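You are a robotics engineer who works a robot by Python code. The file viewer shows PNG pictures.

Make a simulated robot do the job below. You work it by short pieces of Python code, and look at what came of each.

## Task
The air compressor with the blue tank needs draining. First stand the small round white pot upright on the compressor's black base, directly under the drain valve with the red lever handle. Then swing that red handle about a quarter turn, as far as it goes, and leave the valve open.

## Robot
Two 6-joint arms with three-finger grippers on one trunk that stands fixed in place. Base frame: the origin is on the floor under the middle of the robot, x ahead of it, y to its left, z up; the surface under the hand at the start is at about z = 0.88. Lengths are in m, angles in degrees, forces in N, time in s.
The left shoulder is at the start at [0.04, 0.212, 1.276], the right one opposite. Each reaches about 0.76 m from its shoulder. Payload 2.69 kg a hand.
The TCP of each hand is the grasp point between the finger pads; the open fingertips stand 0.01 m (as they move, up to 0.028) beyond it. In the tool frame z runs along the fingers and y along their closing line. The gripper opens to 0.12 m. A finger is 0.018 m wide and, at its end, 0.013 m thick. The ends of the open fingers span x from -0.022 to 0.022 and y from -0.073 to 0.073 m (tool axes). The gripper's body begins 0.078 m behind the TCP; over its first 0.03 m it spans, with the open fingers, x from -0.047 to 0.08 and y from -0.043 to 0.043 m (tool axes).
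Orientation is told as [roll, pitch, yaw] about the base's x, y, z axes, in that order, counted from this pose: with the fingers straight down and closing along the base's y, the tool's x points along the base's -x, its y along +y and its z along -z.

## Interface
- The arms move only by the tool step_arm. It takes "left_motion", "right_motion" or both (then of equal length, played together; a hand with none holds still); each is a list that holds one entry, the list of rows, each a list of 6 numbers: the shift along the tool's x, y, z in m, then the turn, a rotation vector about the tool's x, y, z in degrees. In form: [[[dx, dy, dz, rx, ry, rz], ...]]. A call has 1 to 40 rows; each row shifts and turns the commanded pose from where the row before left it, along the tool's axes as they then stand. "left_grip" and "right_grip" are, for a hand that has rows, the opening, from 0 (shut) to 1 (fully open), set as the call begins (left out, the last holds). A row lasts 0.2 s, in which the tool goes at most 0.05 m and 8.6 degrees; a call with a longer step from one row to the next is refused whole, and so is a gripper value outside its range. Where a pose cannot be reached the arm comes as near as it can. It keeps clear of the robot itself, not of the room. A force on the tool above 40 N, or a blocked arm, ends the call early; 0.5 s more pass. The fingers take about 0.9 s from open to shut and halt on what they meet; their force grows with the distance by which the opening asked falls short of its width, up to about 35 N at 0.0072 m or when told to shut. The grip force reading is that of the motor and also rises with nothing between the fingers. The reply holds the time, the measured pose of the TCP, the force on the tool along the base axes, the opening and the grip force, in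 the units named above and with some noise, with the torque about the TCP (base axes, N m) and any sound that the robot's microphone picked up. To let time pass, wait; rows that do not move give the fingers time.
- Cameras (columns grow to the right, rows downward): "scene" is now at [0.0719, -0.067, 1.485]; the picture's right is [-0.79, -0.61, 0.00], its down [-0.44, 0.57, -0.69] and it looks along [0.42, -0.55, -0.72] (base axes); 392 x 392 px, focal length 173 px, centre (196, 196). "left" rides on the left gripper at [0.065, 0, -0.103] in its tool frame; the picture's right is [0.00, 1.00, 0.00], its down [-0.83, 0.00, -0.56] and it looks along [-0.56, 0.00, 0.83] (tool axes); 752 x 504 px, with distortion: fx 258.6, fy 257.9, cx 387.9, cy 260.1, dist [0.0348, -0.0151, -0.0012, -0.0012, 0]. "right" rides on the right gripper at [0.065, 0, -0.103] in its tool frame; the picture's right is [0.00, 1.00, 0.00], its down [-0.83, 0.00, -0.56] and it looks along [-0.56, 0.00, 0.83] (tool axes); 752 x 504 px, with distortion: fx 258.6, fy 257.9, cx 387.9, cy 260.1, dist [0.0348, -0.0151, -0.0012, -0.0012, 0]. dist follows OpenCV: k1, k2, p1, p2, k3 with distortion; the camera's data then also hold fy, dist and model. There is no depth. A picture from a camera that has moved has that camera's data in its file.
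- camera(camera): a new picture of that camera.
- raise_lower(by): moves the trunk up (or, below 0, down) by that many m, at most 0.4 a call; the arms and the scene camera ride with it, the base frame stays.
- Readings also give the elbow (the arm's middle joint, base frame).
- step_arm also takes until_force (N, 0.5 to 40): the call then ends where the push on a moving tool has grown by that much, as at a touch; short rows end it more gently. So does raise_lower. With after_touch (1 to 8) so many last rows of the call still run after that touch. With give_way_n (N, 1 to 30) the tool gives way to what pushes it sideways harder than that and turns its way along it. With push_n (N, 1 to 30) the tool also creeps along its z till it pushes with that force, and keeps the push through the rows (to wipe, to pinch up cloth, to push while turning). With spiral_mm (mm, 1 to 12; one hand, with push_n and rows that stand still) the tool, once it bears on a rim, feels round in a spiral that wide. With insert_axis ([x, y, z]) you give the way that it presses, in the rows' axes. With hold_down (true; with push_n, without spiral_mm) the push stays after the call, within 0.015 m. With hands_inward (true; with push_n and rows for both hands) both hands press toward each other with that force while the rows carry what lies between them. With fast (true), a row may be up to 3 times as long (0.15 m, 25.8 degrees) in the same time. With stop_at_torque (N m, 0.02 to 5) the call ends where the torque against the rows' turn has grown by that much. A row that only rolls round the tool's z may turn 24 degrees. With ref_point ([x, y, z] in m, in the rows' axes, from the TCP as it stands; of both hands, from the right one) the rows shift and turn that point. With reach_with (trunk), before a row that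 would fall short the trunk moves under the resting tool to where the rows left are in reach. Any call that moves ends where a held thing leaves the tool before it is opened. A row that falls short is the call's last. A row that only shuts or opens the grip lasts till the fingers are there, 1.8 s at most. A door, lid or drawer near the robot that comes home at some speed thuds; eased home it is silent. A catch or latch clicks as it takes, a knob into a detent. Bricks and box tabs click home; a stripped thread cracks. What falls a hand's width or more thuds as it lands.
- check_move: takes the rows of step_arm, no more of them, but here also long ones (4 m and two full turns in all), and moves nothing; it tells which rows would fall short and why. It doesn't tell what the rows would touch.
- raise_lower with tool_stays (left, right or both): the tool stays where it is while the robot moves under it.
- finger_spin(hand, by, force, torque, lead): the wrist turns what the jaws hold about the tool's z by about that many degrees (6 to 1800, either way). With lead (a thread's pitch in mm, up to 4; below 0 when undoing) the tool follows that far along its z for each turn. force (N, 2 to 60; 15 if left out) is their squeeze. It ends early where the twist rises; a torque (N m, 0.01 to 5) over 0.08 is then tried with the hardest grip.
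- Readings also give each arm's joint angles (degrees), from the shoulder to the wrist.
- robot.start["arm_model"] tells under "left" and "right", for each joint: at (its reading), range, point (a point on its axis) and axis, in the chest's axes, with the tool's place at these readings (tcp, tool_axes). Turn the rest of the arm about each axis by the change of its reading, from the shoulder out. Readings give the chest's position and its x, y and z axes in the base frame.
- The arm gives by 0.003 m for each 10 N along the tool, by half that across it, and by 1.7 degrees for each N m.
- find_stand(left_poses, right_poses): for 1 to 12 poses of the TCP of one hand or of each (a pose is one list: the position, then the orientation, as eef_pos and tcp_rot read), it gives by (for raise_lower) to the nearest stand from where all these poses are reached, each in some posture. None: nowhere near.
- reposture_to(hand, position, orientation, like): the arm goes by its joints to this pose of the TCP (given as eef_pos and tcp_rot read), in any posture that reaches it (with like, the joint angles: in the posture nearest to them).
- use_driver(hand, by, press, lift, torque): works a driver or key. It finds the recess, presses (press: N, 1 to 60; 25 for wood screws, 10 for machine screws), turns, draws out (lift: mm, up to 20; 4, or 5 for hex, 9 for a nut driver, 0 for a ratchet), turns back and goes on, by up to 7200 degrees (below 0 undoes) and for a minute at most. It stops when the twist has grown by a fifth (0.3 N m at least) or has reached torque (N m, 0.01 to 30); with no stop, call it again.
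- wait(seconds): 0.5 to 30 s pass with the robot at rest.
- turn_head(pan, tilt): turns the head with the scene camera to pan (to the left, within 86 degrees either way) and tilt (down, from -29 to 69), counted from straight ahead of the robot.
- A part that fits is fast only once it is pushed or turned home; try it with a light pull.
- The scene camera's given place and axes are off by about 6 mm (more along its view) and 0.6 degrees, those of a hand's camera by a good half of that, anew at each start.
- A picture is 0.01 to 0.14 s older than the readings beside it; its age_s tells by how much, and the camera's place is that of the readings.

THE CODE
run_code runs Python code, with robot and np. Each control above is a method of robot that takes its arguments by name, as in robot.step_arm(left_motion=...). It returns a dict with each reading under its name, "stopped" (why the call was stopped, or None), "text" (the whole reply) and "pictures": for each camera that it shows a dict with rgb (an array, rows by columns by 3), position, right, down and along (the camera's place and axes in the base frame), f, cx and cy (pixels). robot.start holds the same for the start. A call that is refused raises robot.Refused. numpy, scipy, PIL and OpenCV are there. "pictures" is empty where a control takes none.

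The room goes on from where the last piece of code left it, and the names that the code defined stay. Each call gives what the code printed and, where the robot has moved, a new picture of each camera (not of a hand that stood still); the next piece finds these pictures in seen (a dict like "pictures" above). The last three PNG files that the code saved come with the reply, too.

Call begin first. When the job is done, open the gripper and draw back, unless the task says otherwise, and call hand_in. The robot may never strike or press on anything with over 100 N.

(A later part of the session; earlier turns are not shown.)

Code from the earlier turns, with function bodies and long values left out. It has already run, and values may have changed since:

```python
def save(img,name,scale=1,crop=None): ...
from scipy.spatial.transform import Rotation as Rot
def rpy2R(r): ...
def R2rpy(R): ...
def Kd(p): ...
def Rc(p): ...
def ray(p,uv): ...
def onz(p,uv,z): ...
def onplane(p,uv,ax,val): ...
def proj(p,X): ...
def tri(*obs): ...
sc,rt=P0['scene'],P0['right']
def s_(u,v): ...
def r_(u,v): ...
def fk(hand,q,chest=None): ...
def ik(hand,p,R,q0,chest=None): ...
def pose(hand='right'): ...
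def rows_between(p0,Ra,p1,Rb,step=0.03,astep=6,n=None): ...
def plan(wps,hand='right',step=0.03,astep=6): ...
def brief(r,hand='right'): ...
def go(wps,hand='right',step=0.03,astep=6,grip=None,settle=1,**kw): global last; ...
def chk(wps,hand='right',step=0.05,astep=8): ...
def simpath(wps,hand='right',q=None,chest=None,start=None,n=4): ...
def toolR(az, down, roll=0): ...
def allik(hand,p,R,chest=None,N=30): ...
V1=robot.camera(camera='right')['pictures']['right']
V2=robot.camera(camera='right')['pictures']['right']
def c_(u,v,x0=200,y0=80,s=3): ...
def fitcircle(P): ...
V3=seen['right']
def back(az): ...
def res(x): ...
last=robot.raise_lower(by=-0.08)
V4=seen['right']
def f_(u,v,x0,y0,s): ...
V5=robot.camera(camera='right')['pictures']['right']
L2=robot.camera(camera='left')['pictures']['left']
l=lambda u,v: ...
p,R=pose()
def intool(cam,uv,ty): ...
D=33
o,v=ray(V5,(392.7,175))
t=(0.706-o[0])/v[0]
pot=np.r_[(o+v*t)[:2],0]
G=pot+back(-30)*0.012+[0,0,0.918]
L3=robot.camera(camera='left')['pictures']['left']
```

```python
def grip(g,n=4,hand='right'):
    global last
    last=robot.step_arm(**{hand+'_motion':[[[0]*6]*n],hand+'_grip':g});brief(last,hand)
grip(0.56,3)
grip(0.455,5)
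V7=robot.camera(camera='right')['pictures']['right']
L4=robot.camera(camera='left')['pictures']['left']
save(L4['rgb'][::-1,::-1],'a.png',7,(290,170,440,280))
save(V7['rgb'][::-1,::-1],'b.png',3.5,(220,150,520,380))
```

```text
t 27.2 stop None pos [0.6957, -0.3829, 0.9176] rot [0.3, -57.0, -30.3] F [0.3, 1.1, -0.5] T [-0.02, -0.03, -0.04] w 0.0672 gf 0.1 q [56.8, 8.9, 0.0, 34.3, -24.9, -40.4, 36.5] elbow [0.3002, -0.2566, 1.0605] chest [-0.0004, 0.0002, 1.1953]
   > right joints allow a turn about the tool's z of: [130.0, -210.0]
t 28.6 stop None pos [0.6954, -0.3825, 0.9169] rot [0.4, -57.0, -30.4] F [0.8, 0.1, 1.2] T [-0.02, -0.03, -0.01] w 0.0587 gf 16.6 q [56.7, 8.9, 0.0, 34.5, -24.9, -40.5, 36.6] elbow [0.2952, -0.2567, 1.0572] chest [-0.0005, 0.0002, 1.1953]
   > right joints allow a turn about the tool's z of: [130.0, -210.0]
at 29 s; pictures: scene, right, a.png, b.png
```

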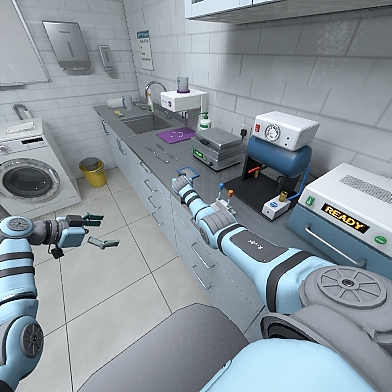

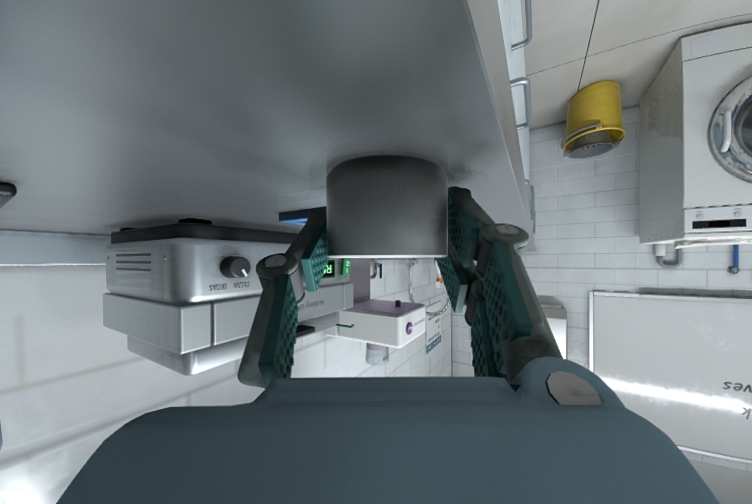

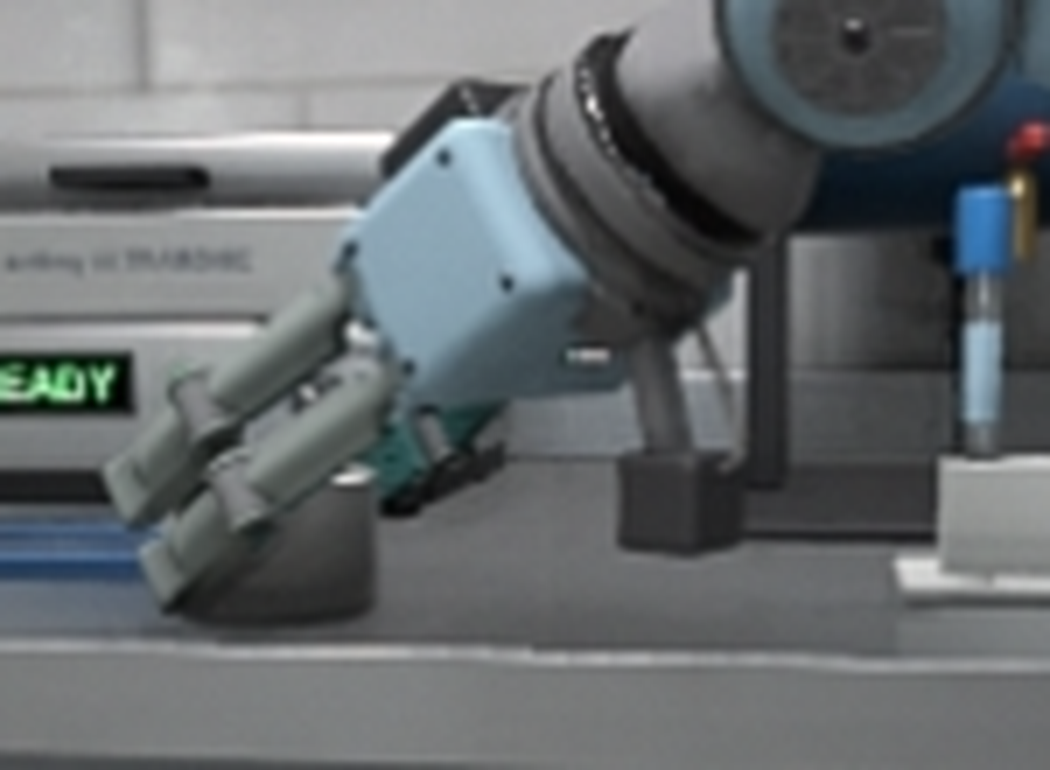

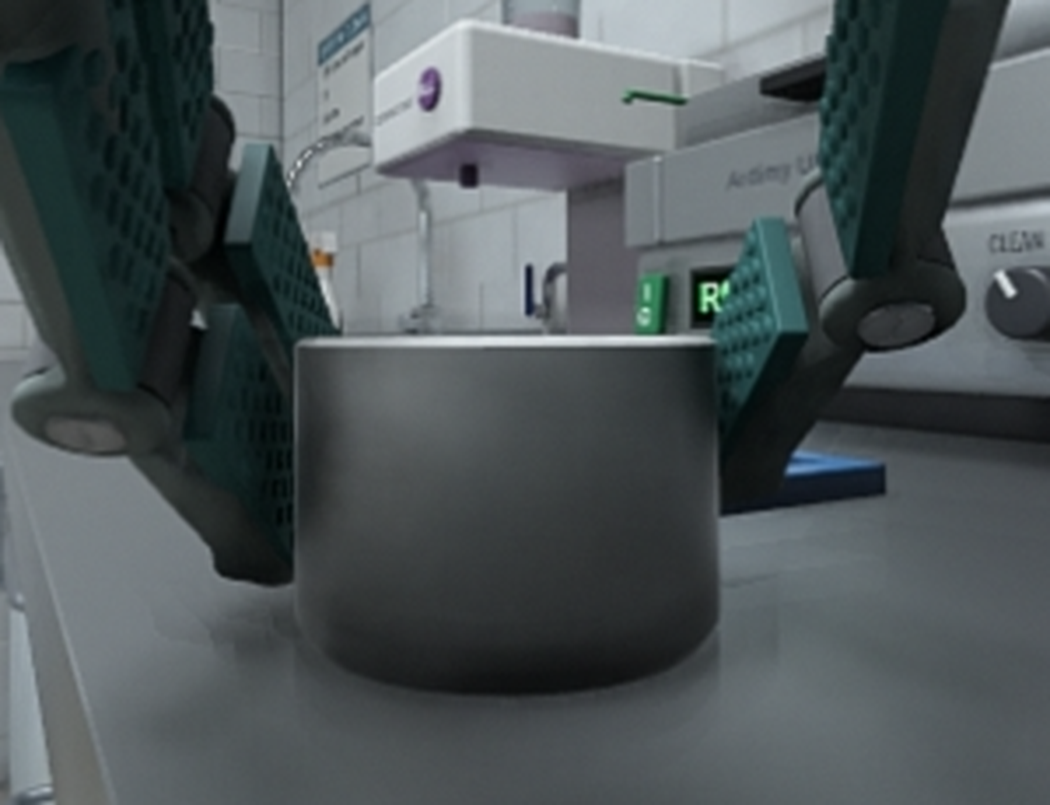

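```python
pg,Rg=pose()
go([(pg+[0,0,0.02],None)],step=0.007,settle=1)
go([(pg+back(-30)*0.02+[0,0,0.15],toolR(-30,D))],step=0.02,settle=2)
print('box top front +x',tri((V1,c_(484,162)),(rt,r_(601,281))))
print('box top front -x',tri((V1,c_(341,108)),(rt,r_(571,192))))
print('box top back +x',tri((V1,c_(398,320)),(V2,c_(296,196))))
for uv in [(489,6),(445,68),(551,66)]: print('plate',onz(V1,uv,0.884))
for uv in [(778,343),(858,341),(872,450)]: print('plate',onz(rt,r_(*uv),0.884))
```

```text
t 29.6 stop None pos [0.6945, -0.383, 0.9385] rot [0.4, -57.0, -30.4] F [0.4, 0.3, -0.6] T [-0.03, 0.0, -0.03] w 0.0587 gf 16.7 q [56.3, 9.2, 0.0, 40.3, -22.1, -45.5, 33.0] elbow [0.2964, -0.2603, 1.0562] chest [-0.0004, 0.0003, 1.1953]
   > right joints allow a turn about the tool's z of: [140.0, -200.0]
t 31.4 stop None pos [0.6787, -0.3712, 1.0677] rot [-0.5, -56.9, -29.5] F [-0.6, -0.6, 0.0] T [0.02, 0.0, -0.03] w 0.0587 gf 16.5 q [60.4, 9.0, 0.0, 63.7, -16.8, -71.4, 21.5] elbow [0.3041, -0.2607, 1.0779] chest [-0.0004, 0.0003, 1.1953]
   > right joints allow a turn about the tool's z of: [150.0, -190.0]
box top front +x (array([ 0.3528, -0.5584,  0.9526]), [0.0017, 0.0017])
box top front -x (array([ 0.2976, -0.5443,  0.9786]), [0.0006, 0.0006])
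box top back +x (array([ 0.3565, -0.6718,  0.9372]), [0.0001, 0.0001])
plate [ 0.4179 -0.4229  0.884 ]
plate [ 0.4176 -0.4838  0.884 ]
plate [ 0.5187 -0.4229  0.884 ]
plate [ 0.4249 -0.482   0.884 ]
plate [ 0.4227 -0.4215  0.884 ]
plate [ 0.5221 -0.4189  0.884 ]
at 31 s; pictures: scene, right
```

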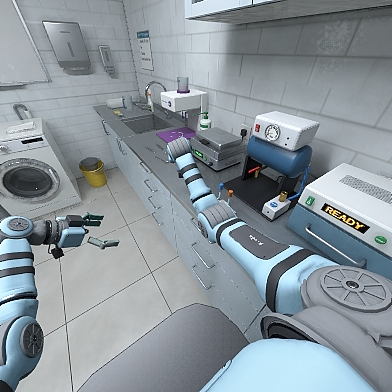

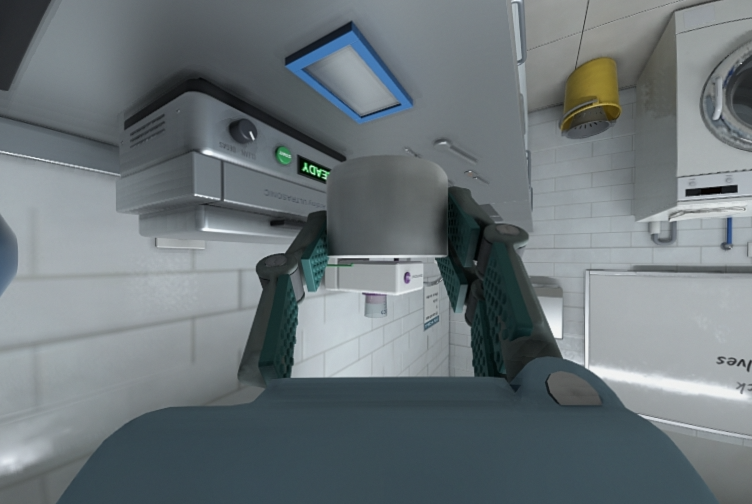

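```python
def boxpts(lo,hi,h=0.005):
    g=[np.linspace(a,b,max(2,int((b-a)/h)+1)) for a,b in zip(lo,hi)]
    P=np.stack(np.meshgrid(*g,indexing='ij'),-1).reshape(-1,3)
    m=((np.abs(P-lo)<1e-9)|(np.abs(P-hi)<1e-9)).any(1);return P[m]
def cylpts(c,r,z0,z1):
    return np.array([[c[0]+r*np.cos(a),c[1]+r*np.sin(a),z] for a in np.linspace(0,2*np.pi,24) for z in np.linspace(z0,z1,12)])
def grippts(w):
    a=np.array
    P=[boxpts(a([-0.03,-0.045,-0.135]),a([0.03,0.045,-0.078])),boxpts(a([-0.047,-0.028,-0.125]),a([-0.03,0.028,-0.078])),cylpts((0,0),0.042,-0.25,-0.135),
       boxpts(a([0.045,-0.023,-0.135]),a([0.092,0.023,-0.09])),
       boxpts(a([-0.022,w/2,-0.04]),a([0.022,w/2+0.024,-0.015])),boxpts(a([-0.022,w/2,-0.015]),a([0.022,w/2+0.015,0.028])),boxpts(a([-0.022,0.015,-0.078]),a([0.022,max(0.04,w/2+0.012),-0.04])),
       boxpts(a([-0.011,-w/2-0.024,-0.04]),a([0.011,-w/2,-0.015])),boxpts(a([-0.009,-w/2-0.015,-0.015]),a([0.009,-w/2,0.028])),boxpts(a([-0.011,-max(0.04,w/2+0.012),-0.078]),a([0.011,-0.015,-0.04]))]
    return np.vstack(P)
def dbox(P,lo,hi): return np.linalg.norm(np.maximum(0,np.maximum(np.array(lo)-P,P-np.array(hi))),axis=1).min()
def dcyl(P,c,r,z0,z1): return np.hypot(np.maximum(0,np.hypot(P[:,0]-c[0],P[:,1]-c[1])-r),np.maximum(0,np.maximum(z0-P[:,2],P[:,2]-z1))).min()
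def clear(P):
    return dict(box=dbox(P,[0.30,-0.675,0.88],[0.357,-0.563,0.947]),brass=dcyl(P,(0.33,-0.64),0.011,0.9,0.987),orange=dcyl(P,(0.443,-0.452),0.01,0.88,1.002),blue=dcyl(P,(0.499,-0.452),0.01,0.88,1.002),
      stand=dbox(P,[0.428,-0.467,0.88],[0.513,-0.438,0.922]),lever=dbox(P,[0.465,-0.64,1.02],[0.476,-0.58,1.033]),spout=dcyl(P,(0.469,-0.632),0.006,0.982,1.02),
      tank=(np.hypot(P[:,1]+0.74,P[:,2]-1.075)-0.075).min(),head=dbox(P,[0.37,-0.8,1.13],[0.57,-0.66,1.23]),leg=min(dbox(P,[0.563,-0.8,0.88],[0.577,-0.672,1.03]),dbox(P,[0.363,-0.8,0.88],[0.377,-0.672,1.03])))
potT=(cylpts(pg[:2]-back(-30)[:2]*0.012,0.0305,0.879,0.919)-pg)@Rg
def pathclear(W,w,withpot,n=8):
    G=grippts(w); G=np.vstack([G,potT]) if withpot else G; m={}
    for (p0,Ra),(p1,Rb) in zip(W[:-1],W[1:]):
        rv=Rot.from_matrix(Ra.T@Rb).as_rotvec()
        for t in np.linspace(0,1,n):
            for k,v in clear(G@(Ra@Rot.from_rotvec(rv*t).as_matrix()).T+np.array(p0)+(np.array(p1)-p0)*t).items(): m[k]=min(m.get(k,9),v)
    return {k:round(float(v),3) for k,v in m.items()}
sp=np.array([0.469,-0.632,0])
for az in (-57,-60,-63):
    R=toolR(az,D);b=back(az)
    W=[pose(),(sp+b*0.11+[0,0,1.068],R),(sp+b*0.11+[0,0,0.97],R),(sp+b*0.06+[0,0,0.934],R),(sp+b*0.012+[0,0,0.929],R)]
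    print(az,pathclear(W,0.06,True))
    print('   out',pathclear([(sp+b*0.012+[0,0,0.924],R),(sp+b*0.07+[0,0,0.94],R),(sp+b*0.11+[0,0,0.98],R),(sp+b*0.11+[0,0,1.07],R)],0.078,False))
```

```text
-57 {'box': 0.01, 'brass': 0.056, 'orange': 0.014, 'blue': 0.028, 'stand': 0.032, 'lever': 0.011, 'spout': 0.033, 'tank': 0.076, 'head': 0.1, 'leg': 0.045}
   out {'box': 0.003, 'brass': 0.047, 'orange': 0.006, 'blue': 0.05, 'stand': 0.032, 'lever': 0.015, 'spout': 0.036, 'tank': 0.073, 'head': 0.095, 'leg': 0.036}
-60 {'box': 0.013, 'brass': 0.059, 'orange': 0.009, 'blue': 0.028, 'stand': 0.024, 'lever': 0.01, 'spout': 0.033, 'tank': 0.078, 'head': 0.102, 'leg': 0.046}
   out {'box': 0.006, 'brass': 0.05, 'orange': 0.004, 'blue': 0.043, 'stand': 0.024, 'lever': 0.015, 'spout': 0.036, 'tank': 0.077, 'head': 0.099, 'leg': 0.037}
-63 {'box': 0.016, 'brass': 0.062, 'orange': 0.004, 'blue': 0.028, 'stand': 0.015, 'lever': 0.01, 'spout': 0.033, 'tank': 0.08, 'head': 0.104, 'leg': 0.048}
   out {'box': 0.008, 'brass': 0.053, 'orange': 0.0, 'blue': 0.035, 'stand': 0.015, 'lever': 0.014, 'spout': 0.036, 'tank': 0.082, 'head': 0.102, 'leg': 0.039}
at 31 s; pictures: none, as the robot has not moved
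```

```python
from scipy.optimize import minimize
Gin=np.vstack([grippts(0.06),potT]);Gout=grippts(0.074)
def cl(G,x,keys=None):
    c=clear(G@toolR(x[3],D).T+x[:3]); return c
# per height, best horizontal place and azimuth
import time;t0=time.time()
for z in (1.06,1.03,1.0,0.98,0.96,0.945,0.93):
    best=[]
    for az in (-50,-55,-60,-65):
        Q=Gout[::3]@toolR(az,D).T; Qp=potT[::3]@toolR(az,D).T; Q=np.vstack([Q,Qp])
        for x in np.arange(0.39,0.47,0.01):
            for y in np.arange(-0.62,-0.53,0.01):
                c=clear(Q+[x,y,z]);best.append((round(min(c.values()),3),az,round(x,3),round(y,3),min(c,key=c.get)))
    best.sort(reverse=True);print(z,[tuple(map(str,b)) for b in best[:4]])
for az in (-45,-50,-53,-56,-60):
    p_=sp+back(az)*0.012+[0,0,0.926];print(az,{k:round(float(v),3) for k,v in clear(Gout@toolR(az,D).T+p_).items()})
print(time.time()-t0)
```

```text
1.06 [('0.045', '-60', '0.39', '-0.54', 'lever'), ('0.044', '-50', '0.39', '-0.54', 'lever'), ('0.044', '-55', '0.39', '-0.54', 'lever'), ('0.044', '-65', '0.39', '-0.54', 'lever')]
1.03 [('0.04', '-50', '0.39', '-0.55', 'lever'), ('0.035', '-50', '0.39', '-0.54', 'orange'), ('0.035', '-55', '0.39', '-0.55', 'lever'), ('0.034', '-65', '0.39', '-0.54', 'orange')]
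1.0 [('0.027', '-50', '0.41', '-0.56', 'orange'), ('0.025', '-50', '0.4', '-0.55', 'orange'), ('0.025', '-50', '0.4', '-0.56', 'box'), ('0.025', '-50', '0.4', '-0.57', 'box')]
0.98 [('0.031', '-50', '0.42', '-0.57', 'spout'), ('0.029', '-55', '0.42', '-0.57', 'orange'), ('0.026', '-50', '0.43', '-0.57', 'spout'), ('0.025', '-50', '0.41', '-0.56', 'box')]
0.96 [('0.027', '-50', '0.45', '-0.59', 'spout'), ('0.026', '-50', '0.44', '-0.58', 'box'), ('0.026', '-50', '0.44', '-0.59', 'box'), ('0.026', '-50', '0.44', '-0.6', 'box')]
0.945 [('0.022', '-50', '0.46', '-0.6', 'box'), ('0.022', '-50', '0.45', '-0.58', 'orange'), ('0.022', '-60', '0.45', '-0.61', 'orange'), ('0.021', '-50', '0.46', '-0.59', 'orange')]
0.93 [('0.017', '-50', '0.46', '-0.59', 'box'), ('0.017', '-50', '0.45', '-0.58', 'box'), ('0.017', '-55', '0.46', '-0.6', 'orange'), ('0.017', '-55', '0.46', '-0.61', 'box')]
-45 {'box': 0.007, 'brass': 0.045, 'orange': 0.054, 'blue': 0.09, 'stand': 0.063, 'lever': 0.018, 'spout': 0.035, 'tank': 0.067, 'head': 0.121, 'leg': 0.032}
-50 {'box': 0.01, 'brass': 0.049, 'orange': 0.042, 'blue': 0.084, 'stand': 0.052, 'lever': 0.016, 'spout': 0.035, 'tank': 0.071, 'head': 0.125, 'leg': 0.035}
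-53 {'box': 0.012, 'brass': 0.05, 'orange': 0.036, 'blue': 0.077, 'stand': 0.044, 'lever': 0.014, 'spout': 0.035, 'tank': 0.074, 'head': 0.128, 'leg': 0.037}
-56 {'box': 0.015, 'brass': 0.051, 'orange': 0.03, 'blue': 0.071, 'stand': 0.035, 'lever': 0.014, 'spout': 0.035, 'tank': 0.076, 'head': 0.13, 'leg': 0.038}
-60 {'box': 0.02, 'brass': 0.053, 'orange': 0.021, 'blue': 0.061, 'stand': 0.024, 'lever': 0.013, 'spout': 0.035, 'tank': 0.079, 'head': 0.133, 'leg': 0.039}
1.8072457313537598
at 31 s; pictures: none, as the robot has not moved
```

```python
a=np.array
WIN=[(a([0.52,-0.44,1.075]),toolR(-42,D)),(a([0.41,-0.54,1.055]),toolR(-50,D)),(a([0.412,-0.56,1.0]),toolR(-50,D)),(a([0.425,-0.573,0.975]),toolR(-51,D)),(a([0.445,-0.592,0.95]),toolR(-53,D)),(a([0.455,-0.61,0.936]),toolR(-56,D)),(sp+back(-56)*0.012+[0,0,0.93],toolR(-56,D))]
Wf=[pose()]+WIN
for i in range(len(WIN)): print(i,pathclear(Wf[i:i+2],0.06,True))
simpath(WIN,n=2);chk(WIN)
```

```text
0 {'box': 0.195, 'brass': 0.228, 'orange': 0.058, 'blue': 0.035, 'stand': 0.114, 'lever': 0.1, 'spout': 0.147, 'tank': 0.173, 'head': 0.179, 'leg': 0.191}
1 {'box': 0.077, 'brass': 0.083, 'orange': 0.03, 'blue': 0.027, 'stand': 0.103, 'lever': 0.025, 'spout': 0.061, 'tank': 0.077, 'head': 0.107, 'leg': 0.085}
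2 {'box': 0.036, 'brass': 0.056, 'orange': 0.032, 'blue': 0.068, 'stand': 0.078, 'lever': 0.018, 'spout': 0.043, 'tank': 0.075, 'head': 0.107, 'leg': 0.064}
3 {'box': 0.031, 'brass': 0.051, 'orange': 0.033, 'blue': 0.07, 'stand': 0.067, 'lever': 0.022, 'spout': 0.026, 'tank': 0.079, 'head': 0.122, 'leg': 0.058}
4 {'box': 0.022, 'brass': 0.051, 'orange': 0.028, 'blue': 0.069, 'stand': 0.041, 'lever': 0.033, 'spout': 0.021, 'tank': 0.084, 'head': 0.124, 'leg': 0.056}
5 {'box': 0.015, 'brass': 0.055, 'orange': 0.024, 'blue': 0.07, 'stand': 0.035, 'lever': 0.021, 'spout': 0.03, 'tank': 0.083, 'head': 0.128, 'leg': 0.048}
6 {'box': 0.016, 'brass': 0.056, 'orange': 0.024, 'blue': 0.07, 'stand': 0.035, 'lever': 0.011, 'spout': 0.033, 'tank': 0.074, 'head': 0.127, 'leg': 0.045}
[ 0.599 -0.406  1.071] [ 49.  15.   0.  89. -14. -87.  23.] e 0.0000 elb [ 0.271 -0.289  1.031] wr [ 0.45  -0.297  1.191]
[ 0.52  -0.44   1.075] [  40.   25.    0.  108.   -9. -101.   28.] e 0.0000 elb [ 0.23  -0.337  1.01 ] wr [ 0.383 -0.316  1.195]
[ 0.465 -0.49   1.065] [  29.   43.    0.  116.    5. -102.   42.] e 0.0000 elb [ 0.168 -0.413  1.023] wr [ 0.337 -0.357  1.185]
[ 0.41  -0.54   1.055] [  8.  74.   0. 121.  24. -90.  73.] e 0.0000 elb [ 0.077 -0.494  1.119] wr [ 0.291 -0.398  1.175]
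[ 0.411 -0.55   1.027] [  2.  74.   0. 118.  22. -85.  76.] e 0.0000 elb [ 0.069 -0.494  1.117] wr [ 0.292 -0.408  1.147]
[ 0.412 -0.56   1.   ] [ -2.  72.   0. 115.  18. -80.  76.] e 0.0000 elb [ 0.064 -0.49   1.104] wr [ 0.293 -0.418  1.12 ]
[ 0.418 -0.566  0.988] [  1.  67.   0. 112.  15. -79.  71.] e 0.0000 elb [ 0.069 -0.481  1.079] wr [ 0.301 -0.424  1.107]
[ 0.425 -0.573  0.975] [  3.  62.   0. 108.  12. -78.  68.] e 0.0000 elb [ 0.074 -0.471  1.061] wr [ 0.309 -0.429  1.095]
[ 0.435 -0.582  0.962] [  7.  57.   0. 103.   9. -76.  63.] e 0.0000 elb [ 0.085 -0.458  1.041] wr [ 0.321 -0.437  1.082]
[ 0.445 -0.592  0.95 ] [ 10.  53.   0.  97.   6. -73.  60.] e 0.0000 elb [ 0.097 -0.446  1.027] wr [ 0.334 -0.444  1.07 ]
[ 0.45  -0.601  0.943] [ 12.  51.   0.  93.   4. -72.  59.] e 0.0000 elb [ 0.106 -0.439  1.021] wr [ 0.343 -0.45   1.063]
[ 0.455 -0.61   0.936] [ 15.  49.   0.  89.   2. -71.  57.] e 0.0000 elb [ 0.116 -0.432  1.016] wr [ 0.352 -0.457  1.056]
[ 0.459 -0.616  0.933] [ 16.  48.   0.  86.   2. -69.  57.] e 0.0000 elb [ 0.12  -0.43   1.016] wr [ 0.355 -0.463  1.053]
[ 0.462 -0.622  0.93 ] [ 17.  48.   0.  84.   1. -67.  56.] e 0.0000 elb [ 0.124 -0.429  1.015] wr [ 0.359 -0.469  1.05 ]
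every row is in reach
at 31 s; pictures: scene
```

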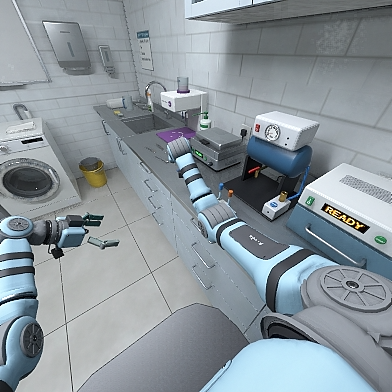

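```python
print(onz(rt,(220,118),0.88), tri((rt,(122,95)),(V1,(203,167))))
go([WIN[0],(a([0.46,-0.49,1.072]),toolR(-46,D)),(a([0.413,-0.538,1.06]),toolR(-50,D))],step=0.015,settle=3)
V8=robot.camera(camera='right')['pictures']['right']
L5=robot.camera(camera='left')['pictures']['left']
save(L5['rgb'][::-1,::-1],'a.png',6,(380,130,560,280))
```

```text
[ 0.2642 -0.5945  0.88  ] (array([ 0.2283, -0.5823,  1.0484]), [0.0017, 0.0017])
t 36.7 stop None pos [0.4141, -0.54, 1.059] rot [0.3, -57.2, -50.5] F [0.0, -0.3, -0.3] T [0.04, 0.01, 0.01] w 0.0587 gf 16.5 q [10.4, 71.5, 0.0, 120.9, 23.2, -92.7, 70.0] elbow [0.0838, -0.4918, 1.1092] chest [-0.0002, 0.0002, 1.1953]
   > right joints allow a turn about the tool's z of: [100.0, -240.0]
at 37 s; pictures: scene, right, a.png
```

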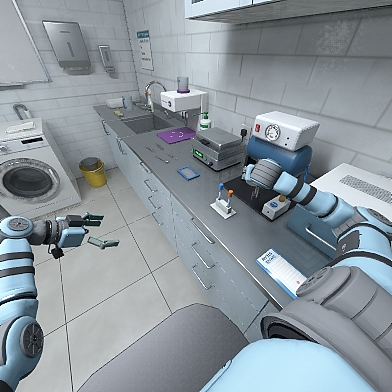

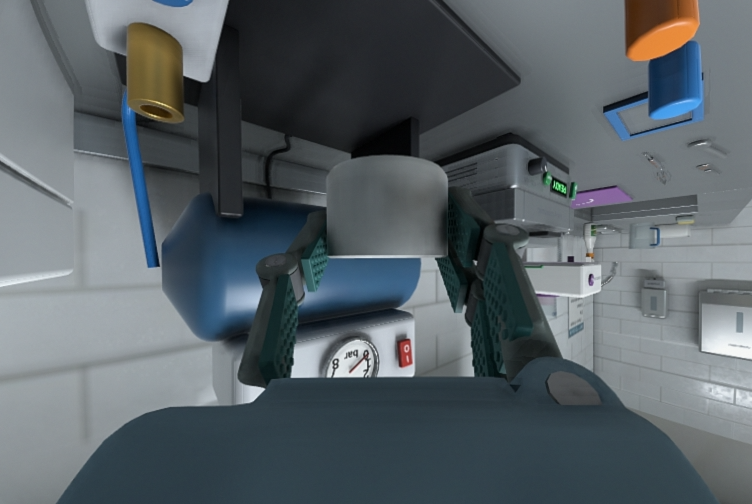

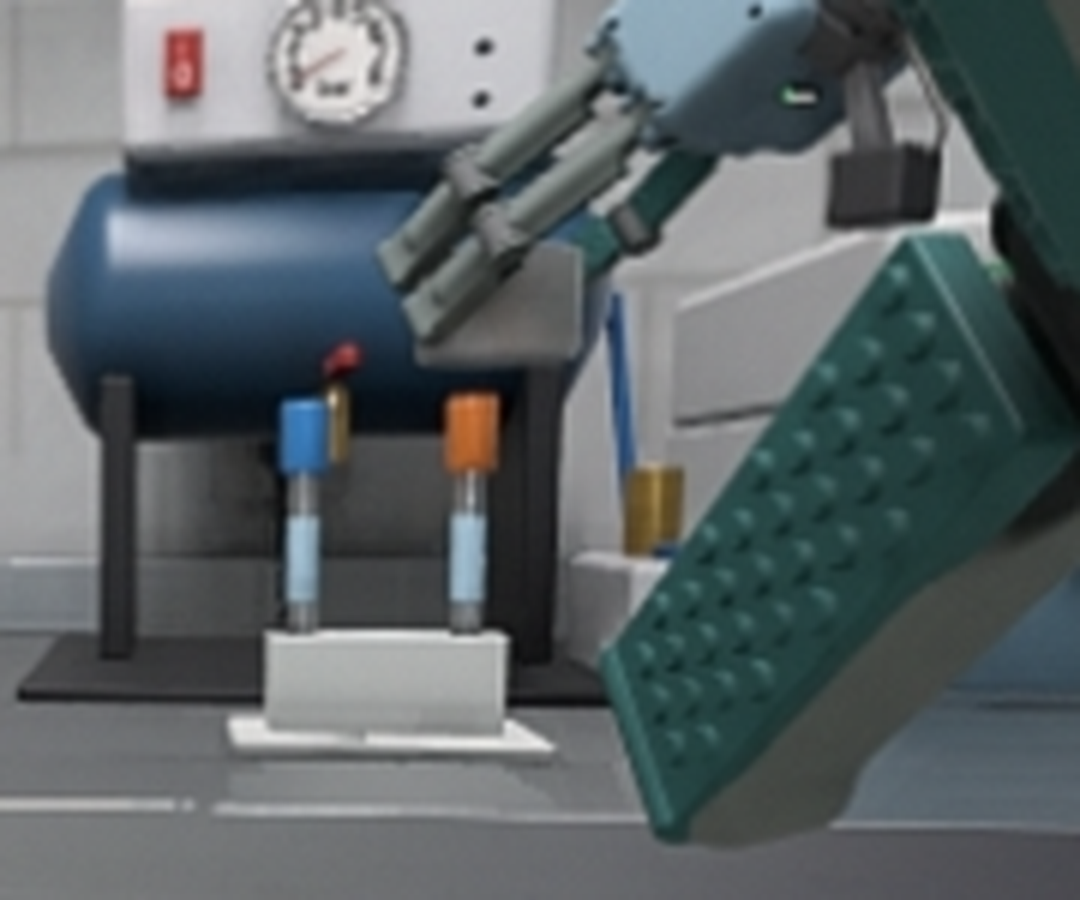

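```python
W=[([0.475,-0.04,0.97],toolR(-90,38))]
c=chk(W,'left')
if 'every row' in c['text']: go(W,'left',settle=2)
go(WIN[2:4],step=0.005,settle=3,until_force=4)
V9=robot.camera(camera='right')['pictures']['right']
L6=robot.camera(camera='left')['pictures']['left']
save(L6['rgb'][::-1,::-1],'a.png',6,(290,150,470,300))
```

```text
every row is in reach
t 38.2 stop None pos [0.4723, -0.0389, 0.9697] rot [0.1, -52.1, -90.2] F [0.1, 1.0, -0.6] T [-0.02, 0.02, 0.0] w 0.1201 gf 0.1 q [42.8, -12.0, 0.0, 78.7, 45.1, -107.0, -62.8] elbow [0.2539, 0.1506, 1.0009] chest [-0.0002, 0.0001, 1.1953]
   > left joints allow a turn about the tool's z of: [110.0, -230.0]
t 43.0 stop None pos [0.4241, -0.5722, 0.9734] rot [0.3, -56.9, -51.1] F [0.0, 0.1, -0.1] T [0.01, -0.01, -0.01] w 0.0587 gf 16.1 q [2.0, 63.1, 0.0, 108.6, 12.4, -77.4, 68.9] elbow [0.074, -0.4746, 1.064] chest [-0.0004, -0.0, 1.1953]
   > right joints allow a turn about the tool's z of: [100.0, -240.0]
at 43 s; pictures: scene, right, left, a.png
```

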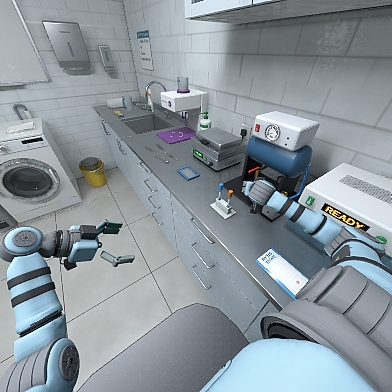

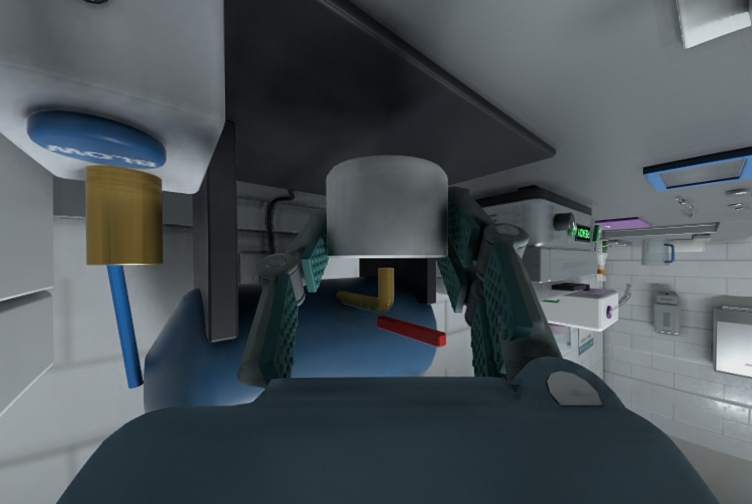

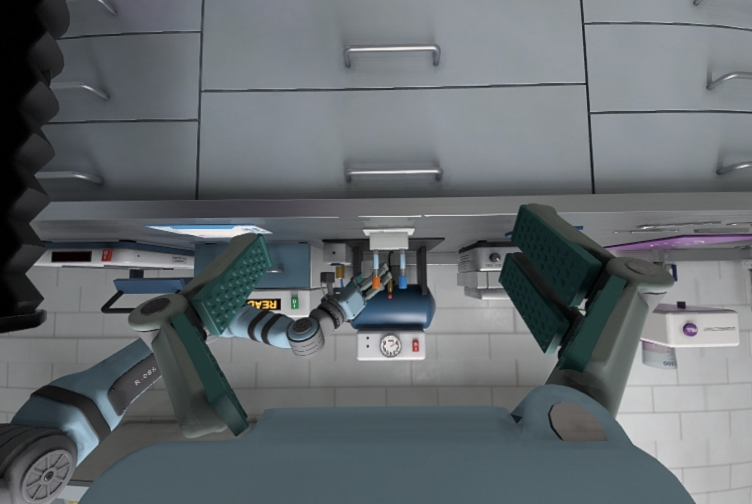

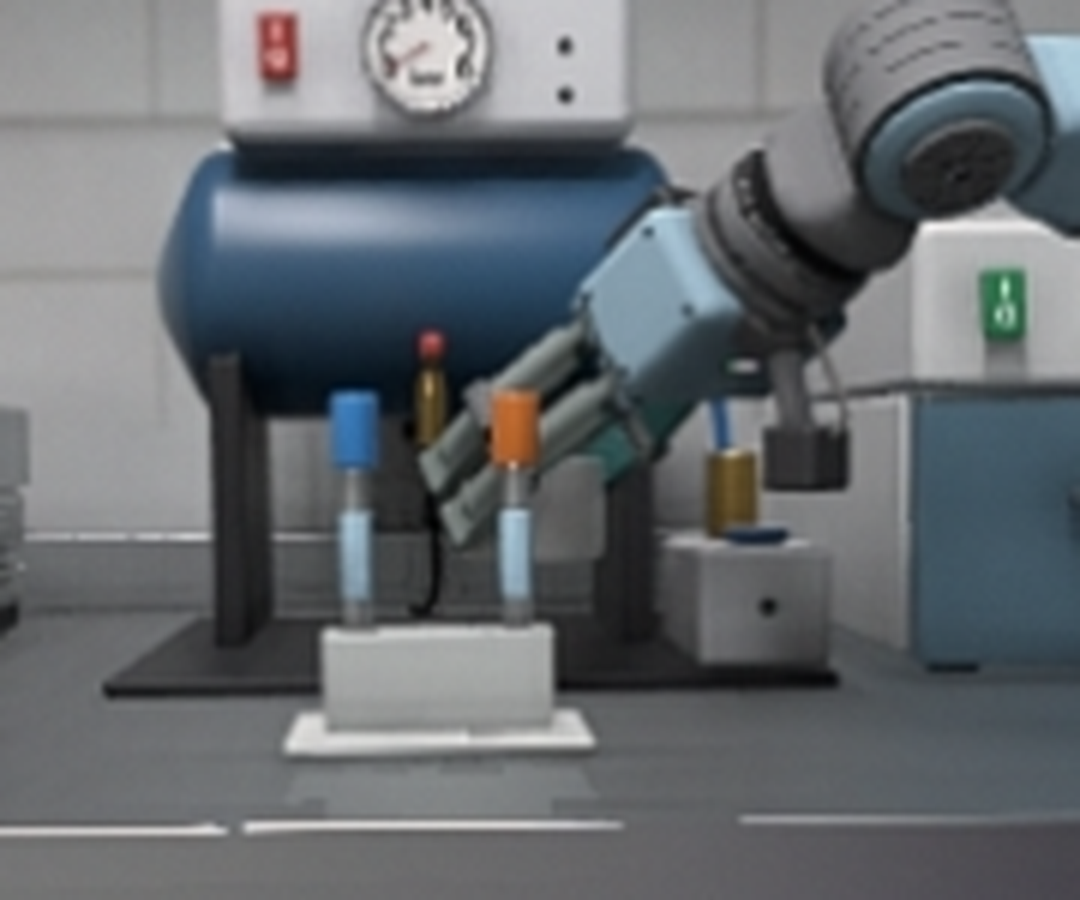

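```python
l=lambda u,v:f_(u,v,290,150,6)
print('spout',tri((V9,(386,268)),(V1,c_(632,425)),(V2,c_(627,296))),tri((V9,(386,268)),(L6,l(431,447))))
print('lever tip',tri((V9,(441,339)),(V1,c_(705,447)),(V2,c_(700,325))),tri((V9,(441,339)),(L6,l(431,343))))
print('base corner',tri((V9,(555,152)),(V8,(521,81)),(V2,(559,73)),(L6,l(105,685))))
print('box corner',tri((V9,(224,118)),(L6,l(700,548))))
save(V9['rgb'][::-1,::-1],'b.png',7,(290,140,430,260))
go(WIN[4:6],step=0.004,settle=3,until_force=4)
V10=robot.camera(camera='right')['pictures']['right']
L7=robot.camera(camera='left')['pictures']['left']
save(L7['rgb'][::-1,::-1],'a.png',6,(290,150,470,300))
```

```text
spout (array([ 0.4685, -0.6301,  0.9853]), [0.001, 0.0008, 0.0003]) (array([ 0.4734, -0.6345,  0.9843]), [0.0011, 0.0011])
lever tip (array([ 0.4695, -0.5792,  1.0266]), [0.0013, 0.0013, 0.0002]) (array([ 0.4732, -0.5804,  1.0273]), [0.0002, 0.0002])
base corner (array([ 0.609 , -0.5648,  0.8836]), [0.0003, 0.0009, 0.0025, 0.0015])
box corner (array([ 0.36  , -0.5648,  0.9393]), [0.0019, 0.0019])
t 47.2 stop None pos [0.4536, -0.6095, 0.9347] rot [-0.1, -56.8, -55.7] F [-0.2, -0.5, 0.6] T [-0.01, -0.04, 0.02] w 0.0587 gf 16.9 q [14.1, 49.3, 0.0, 89.7, 2.3, -70.8, 57.8] elbow [0.1149, -0.4336, 1.0166] chest [-0.0004, -0.0, 1.1953]
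   > right joints allow a turn about the tool's z of: [110.0, -230.0]
at 47 s; pictures: scene, right, b.png, a.png
```

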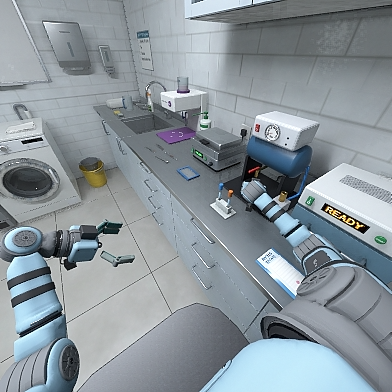

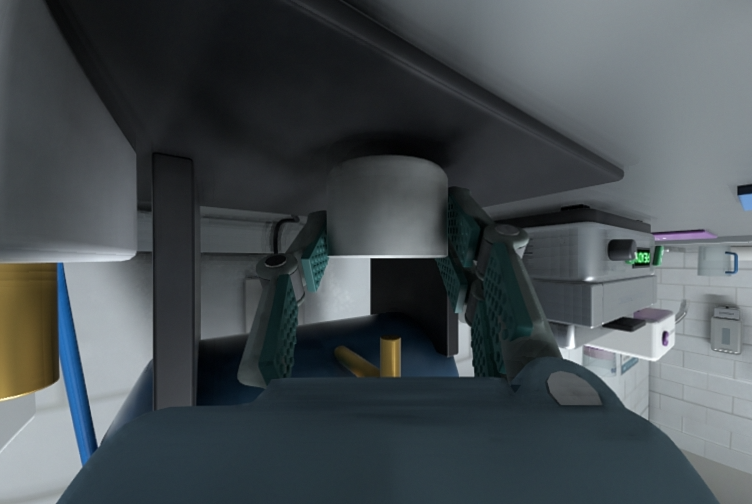

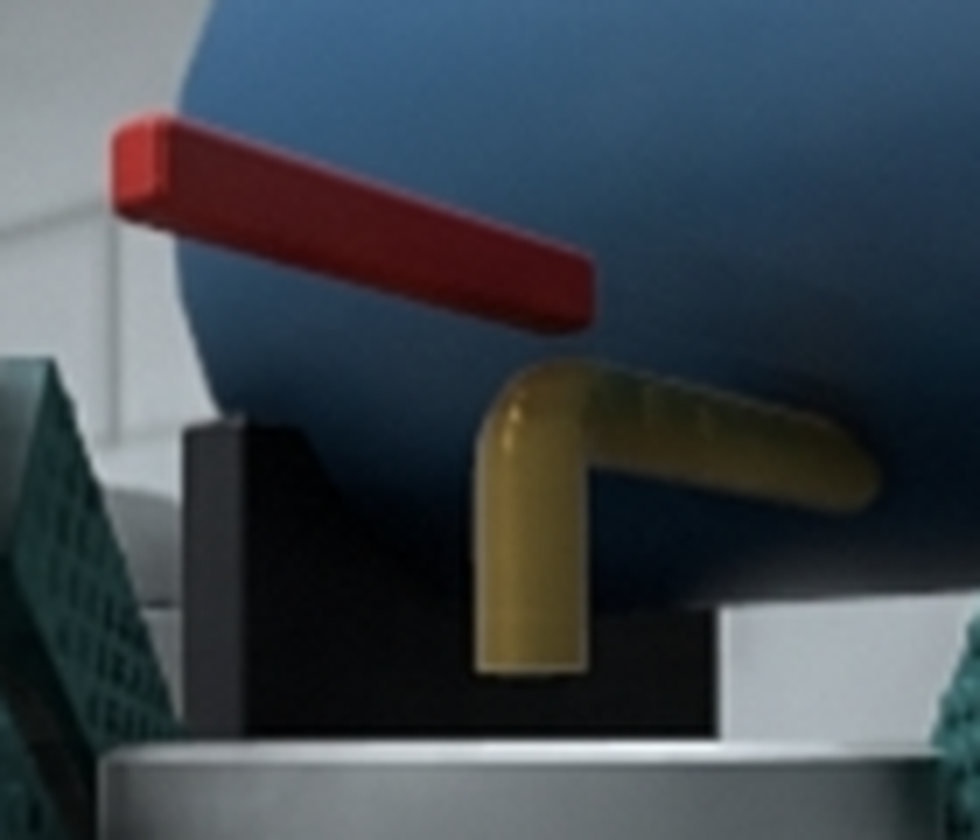

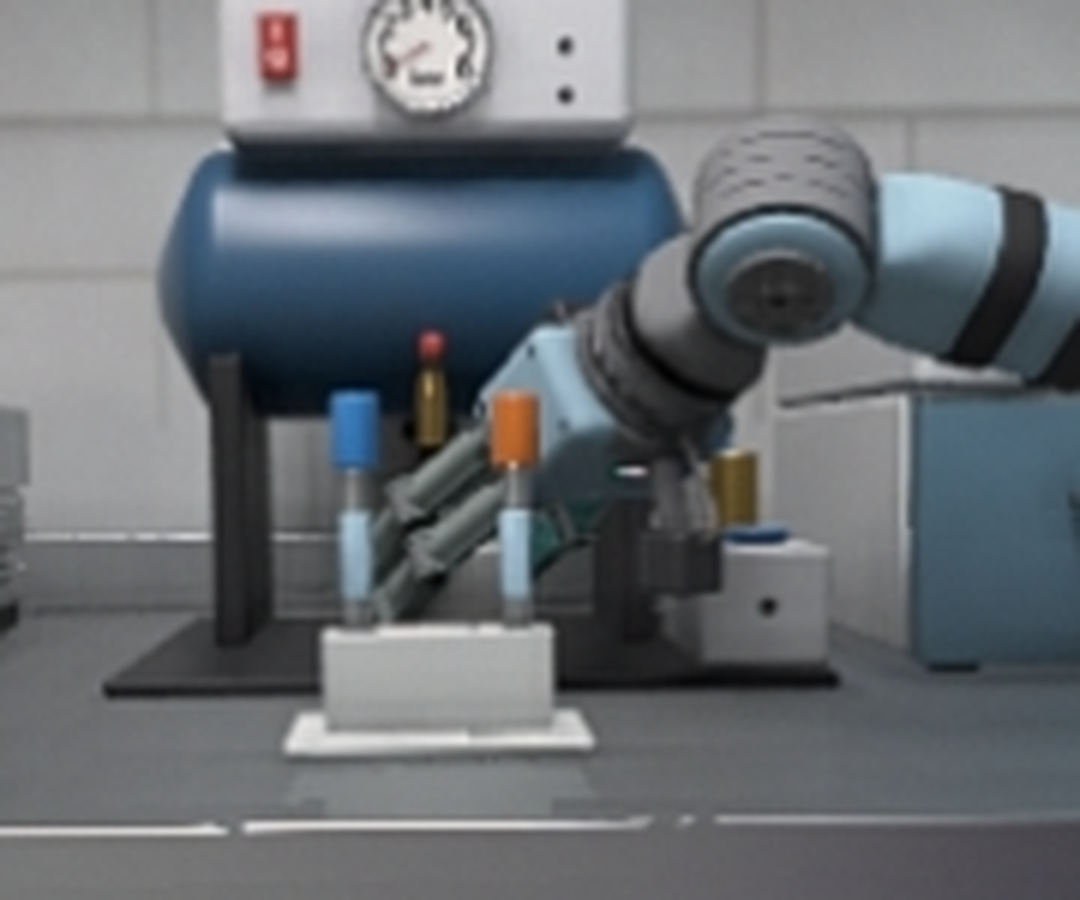

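```python
save(V10['rgb'],'a.png',12,(360,320,420,380))
s9=f_(532,671,290,140,7)
print(s9)
print(tri((V9,s9),(V10,(390.3,339.0))))
print(tri((V9,s9),(V10,(390.3,339.0)),(V1,c_(632,425)),(V2,c_(627,296))))
p,R=pose();print('pot axis now',(potT@R.T+p).mean(0), 'bottom',(potT@R.T+p)[:,2].min())
```

```text
(385.42857142857144, 267.57142857142856)
(array([ 0.4716, -0.633 ,  0.985 ]), [0.0001, 0.0001])
(array([ 0.4693, -0.6311,  0.9845]), [0.0006, 0.0009, 0.0009, 0.0007])
pot axis now [ 0.4614 -0.62    0.9168] bottom 0.896580044989382
at 47 s; pictures: a.png
```

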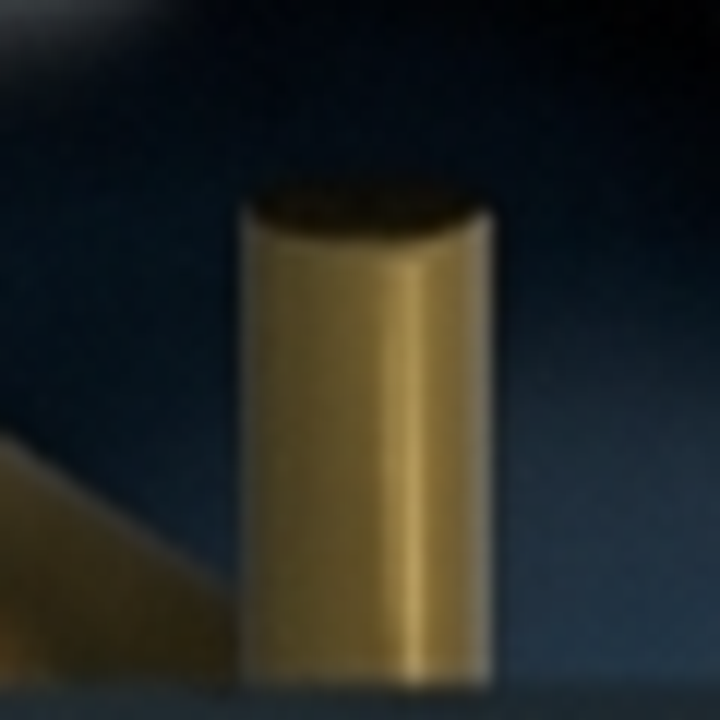

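```python
X,e=tri((V9,s9),(V10,c_(368,212,360,320,12)));print(X,e)
sp=np.array([0.472,-0.6335,0])
R=toolR(-56,D)
off=(potT@R.T).mean(0);off[2]=0
go([(sp-off+[0,0,0.928],R)],step=0.003,settle=3,until_force=4)
p,_=pose()
go([(sp-off+[0,0,0.917],R)],step=0.001,settle=0,until_force=2.5)
last=robot.wait(seconds=0.6);brief(last)
V11=robot.camera(camera='right')['pictures']['right']
L8=robot.camera(camera='left')['pictures']['left']
save(L8['rgb'][::-1,::-1],'a.png',6,(290,150,470,300))
save(V11['rgb'][::-1,::-1],'b.png',3.5,(220,110,520,380))
```

```text
[ 0.4737 -0.6359  0.9851] [0.0001, 0.0001]
t 49.4 stop None pos [0.464, -0.6237, 0.9286] rot [0.1, -57.2, -56.2] F [0.3, 0.0, -0.3] T [-0.02, 0.02, 0.01] w 0.0587 gf 16.6 q [17.7, 47.2, 0.0, 82.9, 0.5, -66.5, 55.6] elbow [0.129, -0.4282, 1.0147] chest [-0.0005, -0.0, 1.1953]
   > right joints allow a turn about the tool's z of: [110.0, -220.0]
t 51.4 stop stopped in row 7 (right hand): the force on the tool changed by as much as was asked; the commanded pose now lies on the row's line, as far along as the tool got pos [0.4653, -0.6229, 0.9261] rot [0.2, -57.2, -56.4] F [0.3, 0.3, 0.4] T [0.03, -0.06, -0.04] w 0.0587 gf 17.0 q [17.6, 47.0, 0.0, 82.6, 0.3, -66.1, 55.8] elbow [0.1292, -0.4263, 1.0115] chest [-0.0006, 0.0002, 1.1953]
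   > right joints allow a turn about the tool's z of: [110.0, -220.0]
   > stopped in row 7 (right hand): the force on the tool changed by as much as was asked; the commanded pose now lies on the row's line, as far along as the tool got
t 52.0 stop None pos [0.4653, -0.6229, 0.926] rot [0.2, -57.2, -56.4] F [0.3, 0.3, 0.6] T [0.03, 0.0, 0.01] w 0.0587 gf 15.9 q [17.6, 47.0, 0.0, 82.6, 0.3, -66.1, 55.8] elbow [0.1292, -0.4263, 1.0115] chest [-0.0005, 0.0002, 1.1953]
at 52 s; pictures: scene, right, a.png, b.png
```

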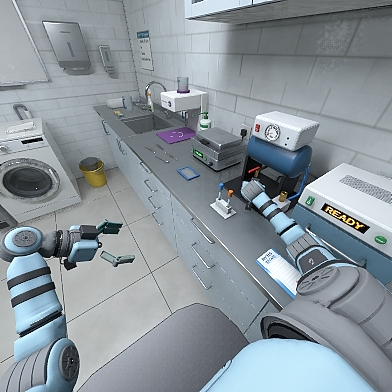

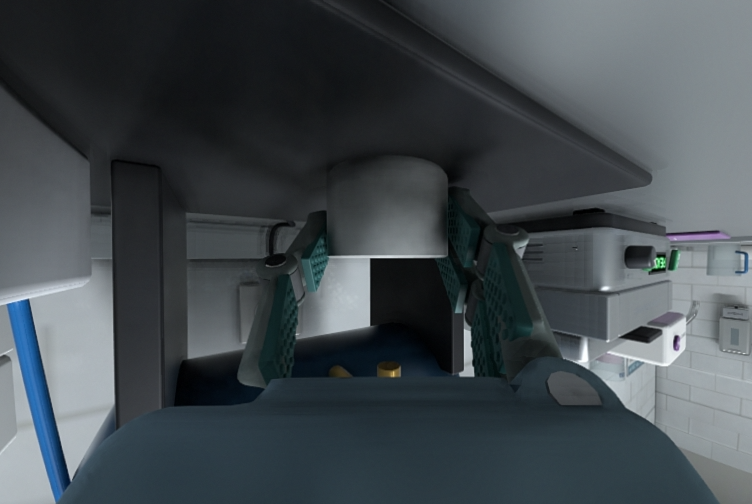

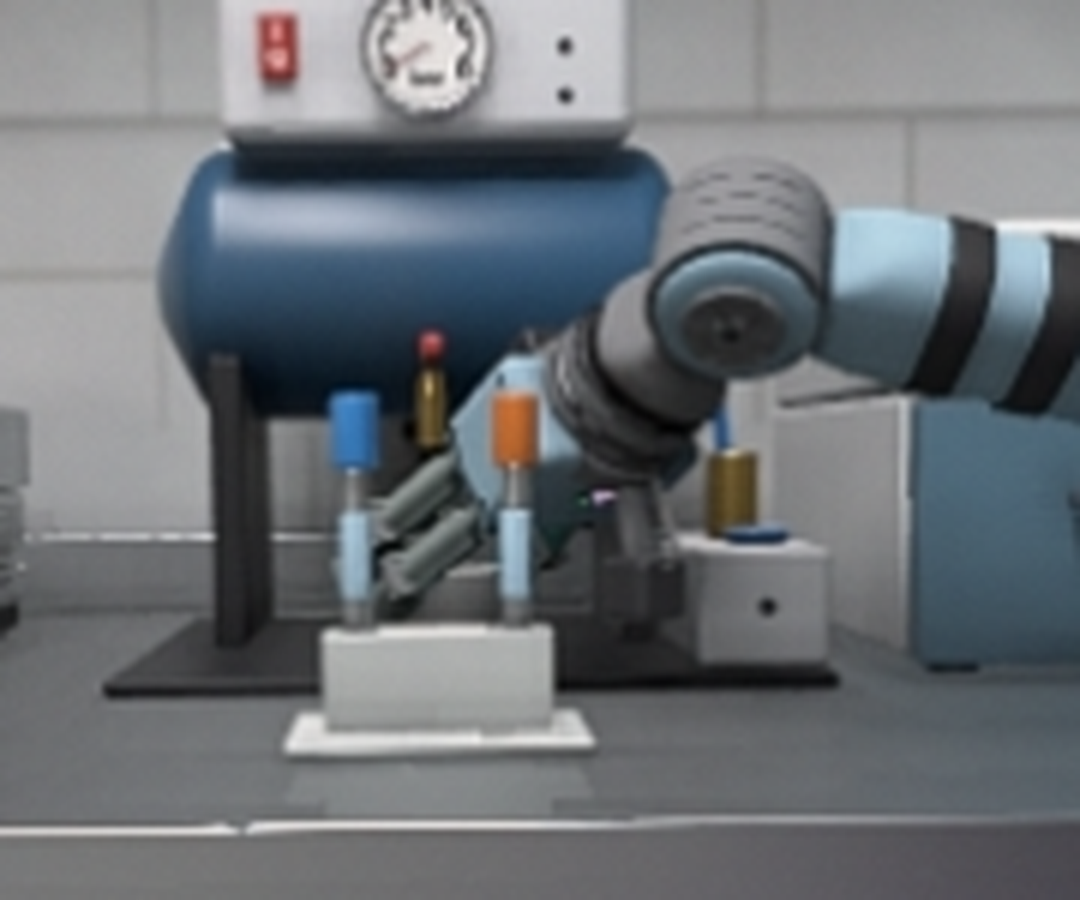

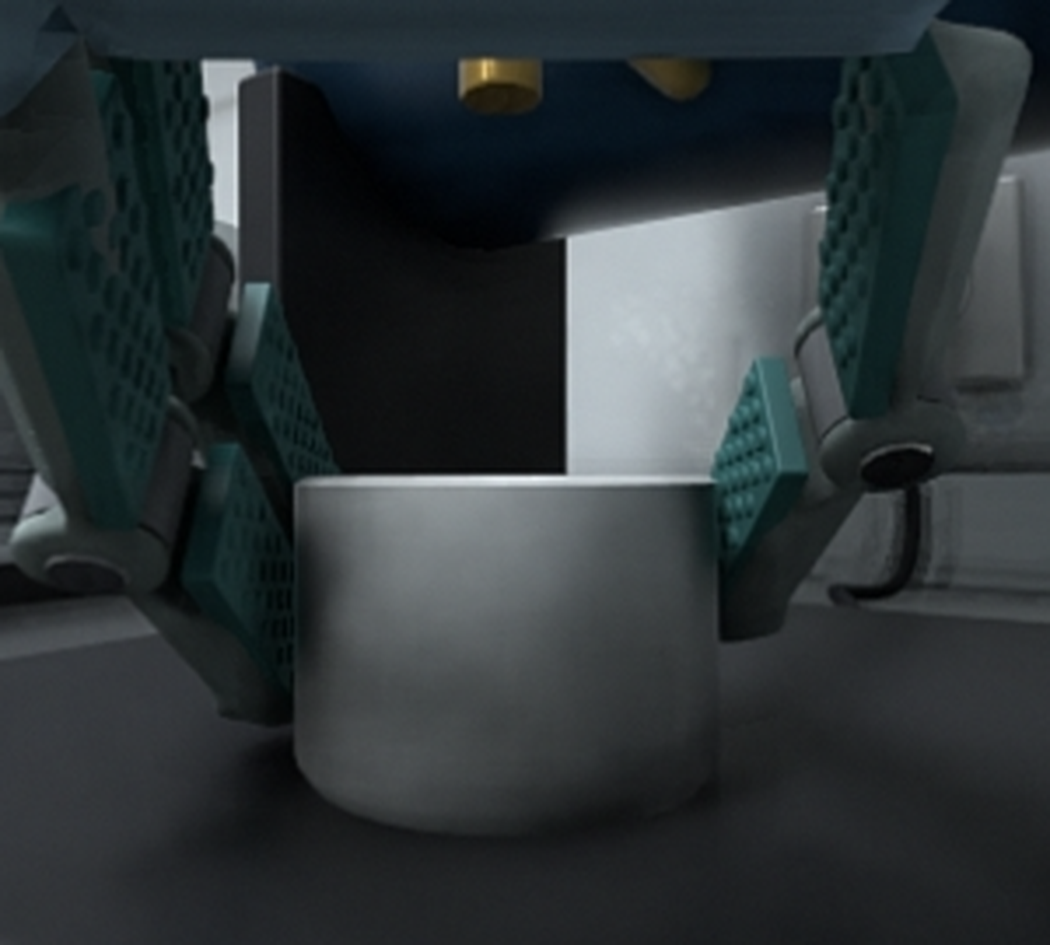

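```python
s11=f_(501,97,220,110,3.5)
X,e=tri((V9,s9),(V10,c_(368,212,360,320,12)),(V11,s11));print('spout',X,e)
def potfromedges(V,uL,uR,v,r=0.030):
    o,a1=ray(V,(uL,v));_,a2=ray(V,(uR,v))
    a1=a1[:2]/np.linalg.norm(a1[:2]);a2=a2[:2]/np.linalg.norm(a2[:2])
    h=np.arccos(a1@a2)/2;m=(a1+a2)/np.linalg.norm(a1+a2)
    return o[:2]+m*r/np.sin(h)
uR,v=f_(296,600,220,110,3.5);uL,_=f_(719,600,220,110,3.5)
print('pot',potfromedges(V11,uL,uR,v,0.030),potfromedges(V11,uL,uR,v,0.0305))
grip(0.53,3)
grip(0.62,4)
```

```text
spout [ 0.4729 -0.6348  0.985 ] [0.0001, 0.0003, 0.0002]
pot [ 0.4703 -0.6331] [ 0.4715 -0.6349]
t 52.9 stop None pos [0.4655, -0.6231, 0.9258] rot [0.0, -56.7, -56.1] F [0.2, -0.9, 0.6] T [0.0, 0.03, 0.0] w 0.0639 gf 0.1 q [18.0, 47.0, 0.0, 82.3, 0.7, -66.5, 55.1] elbow [0.1263, -0.4271, 1.0141] chest [-0.0005, 0.0001, 1.1953]
   > right joints allow a turn about the tool's z of: [110.0, -220.0]
t 54.1 stop None pos [0.4653, -0.6231, 0.9261] rot [0.1, -57.2, -56.4] F [-0.6, 0.2, -0.6] T [0.03, -0.01, -0.01] w 0.0742 gf 0.1 q [17.6, 47.0, 0.0, 82.6, 0.3, -66.1, 55.7] elbow [0.127, -0.4265, 1.016] chest [-0.0005, -0.0, 1.1953]
   > right joints allow a turn about the tool's z of: [110.0, -220.0]
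at 54 s; pictures: scene, right
```

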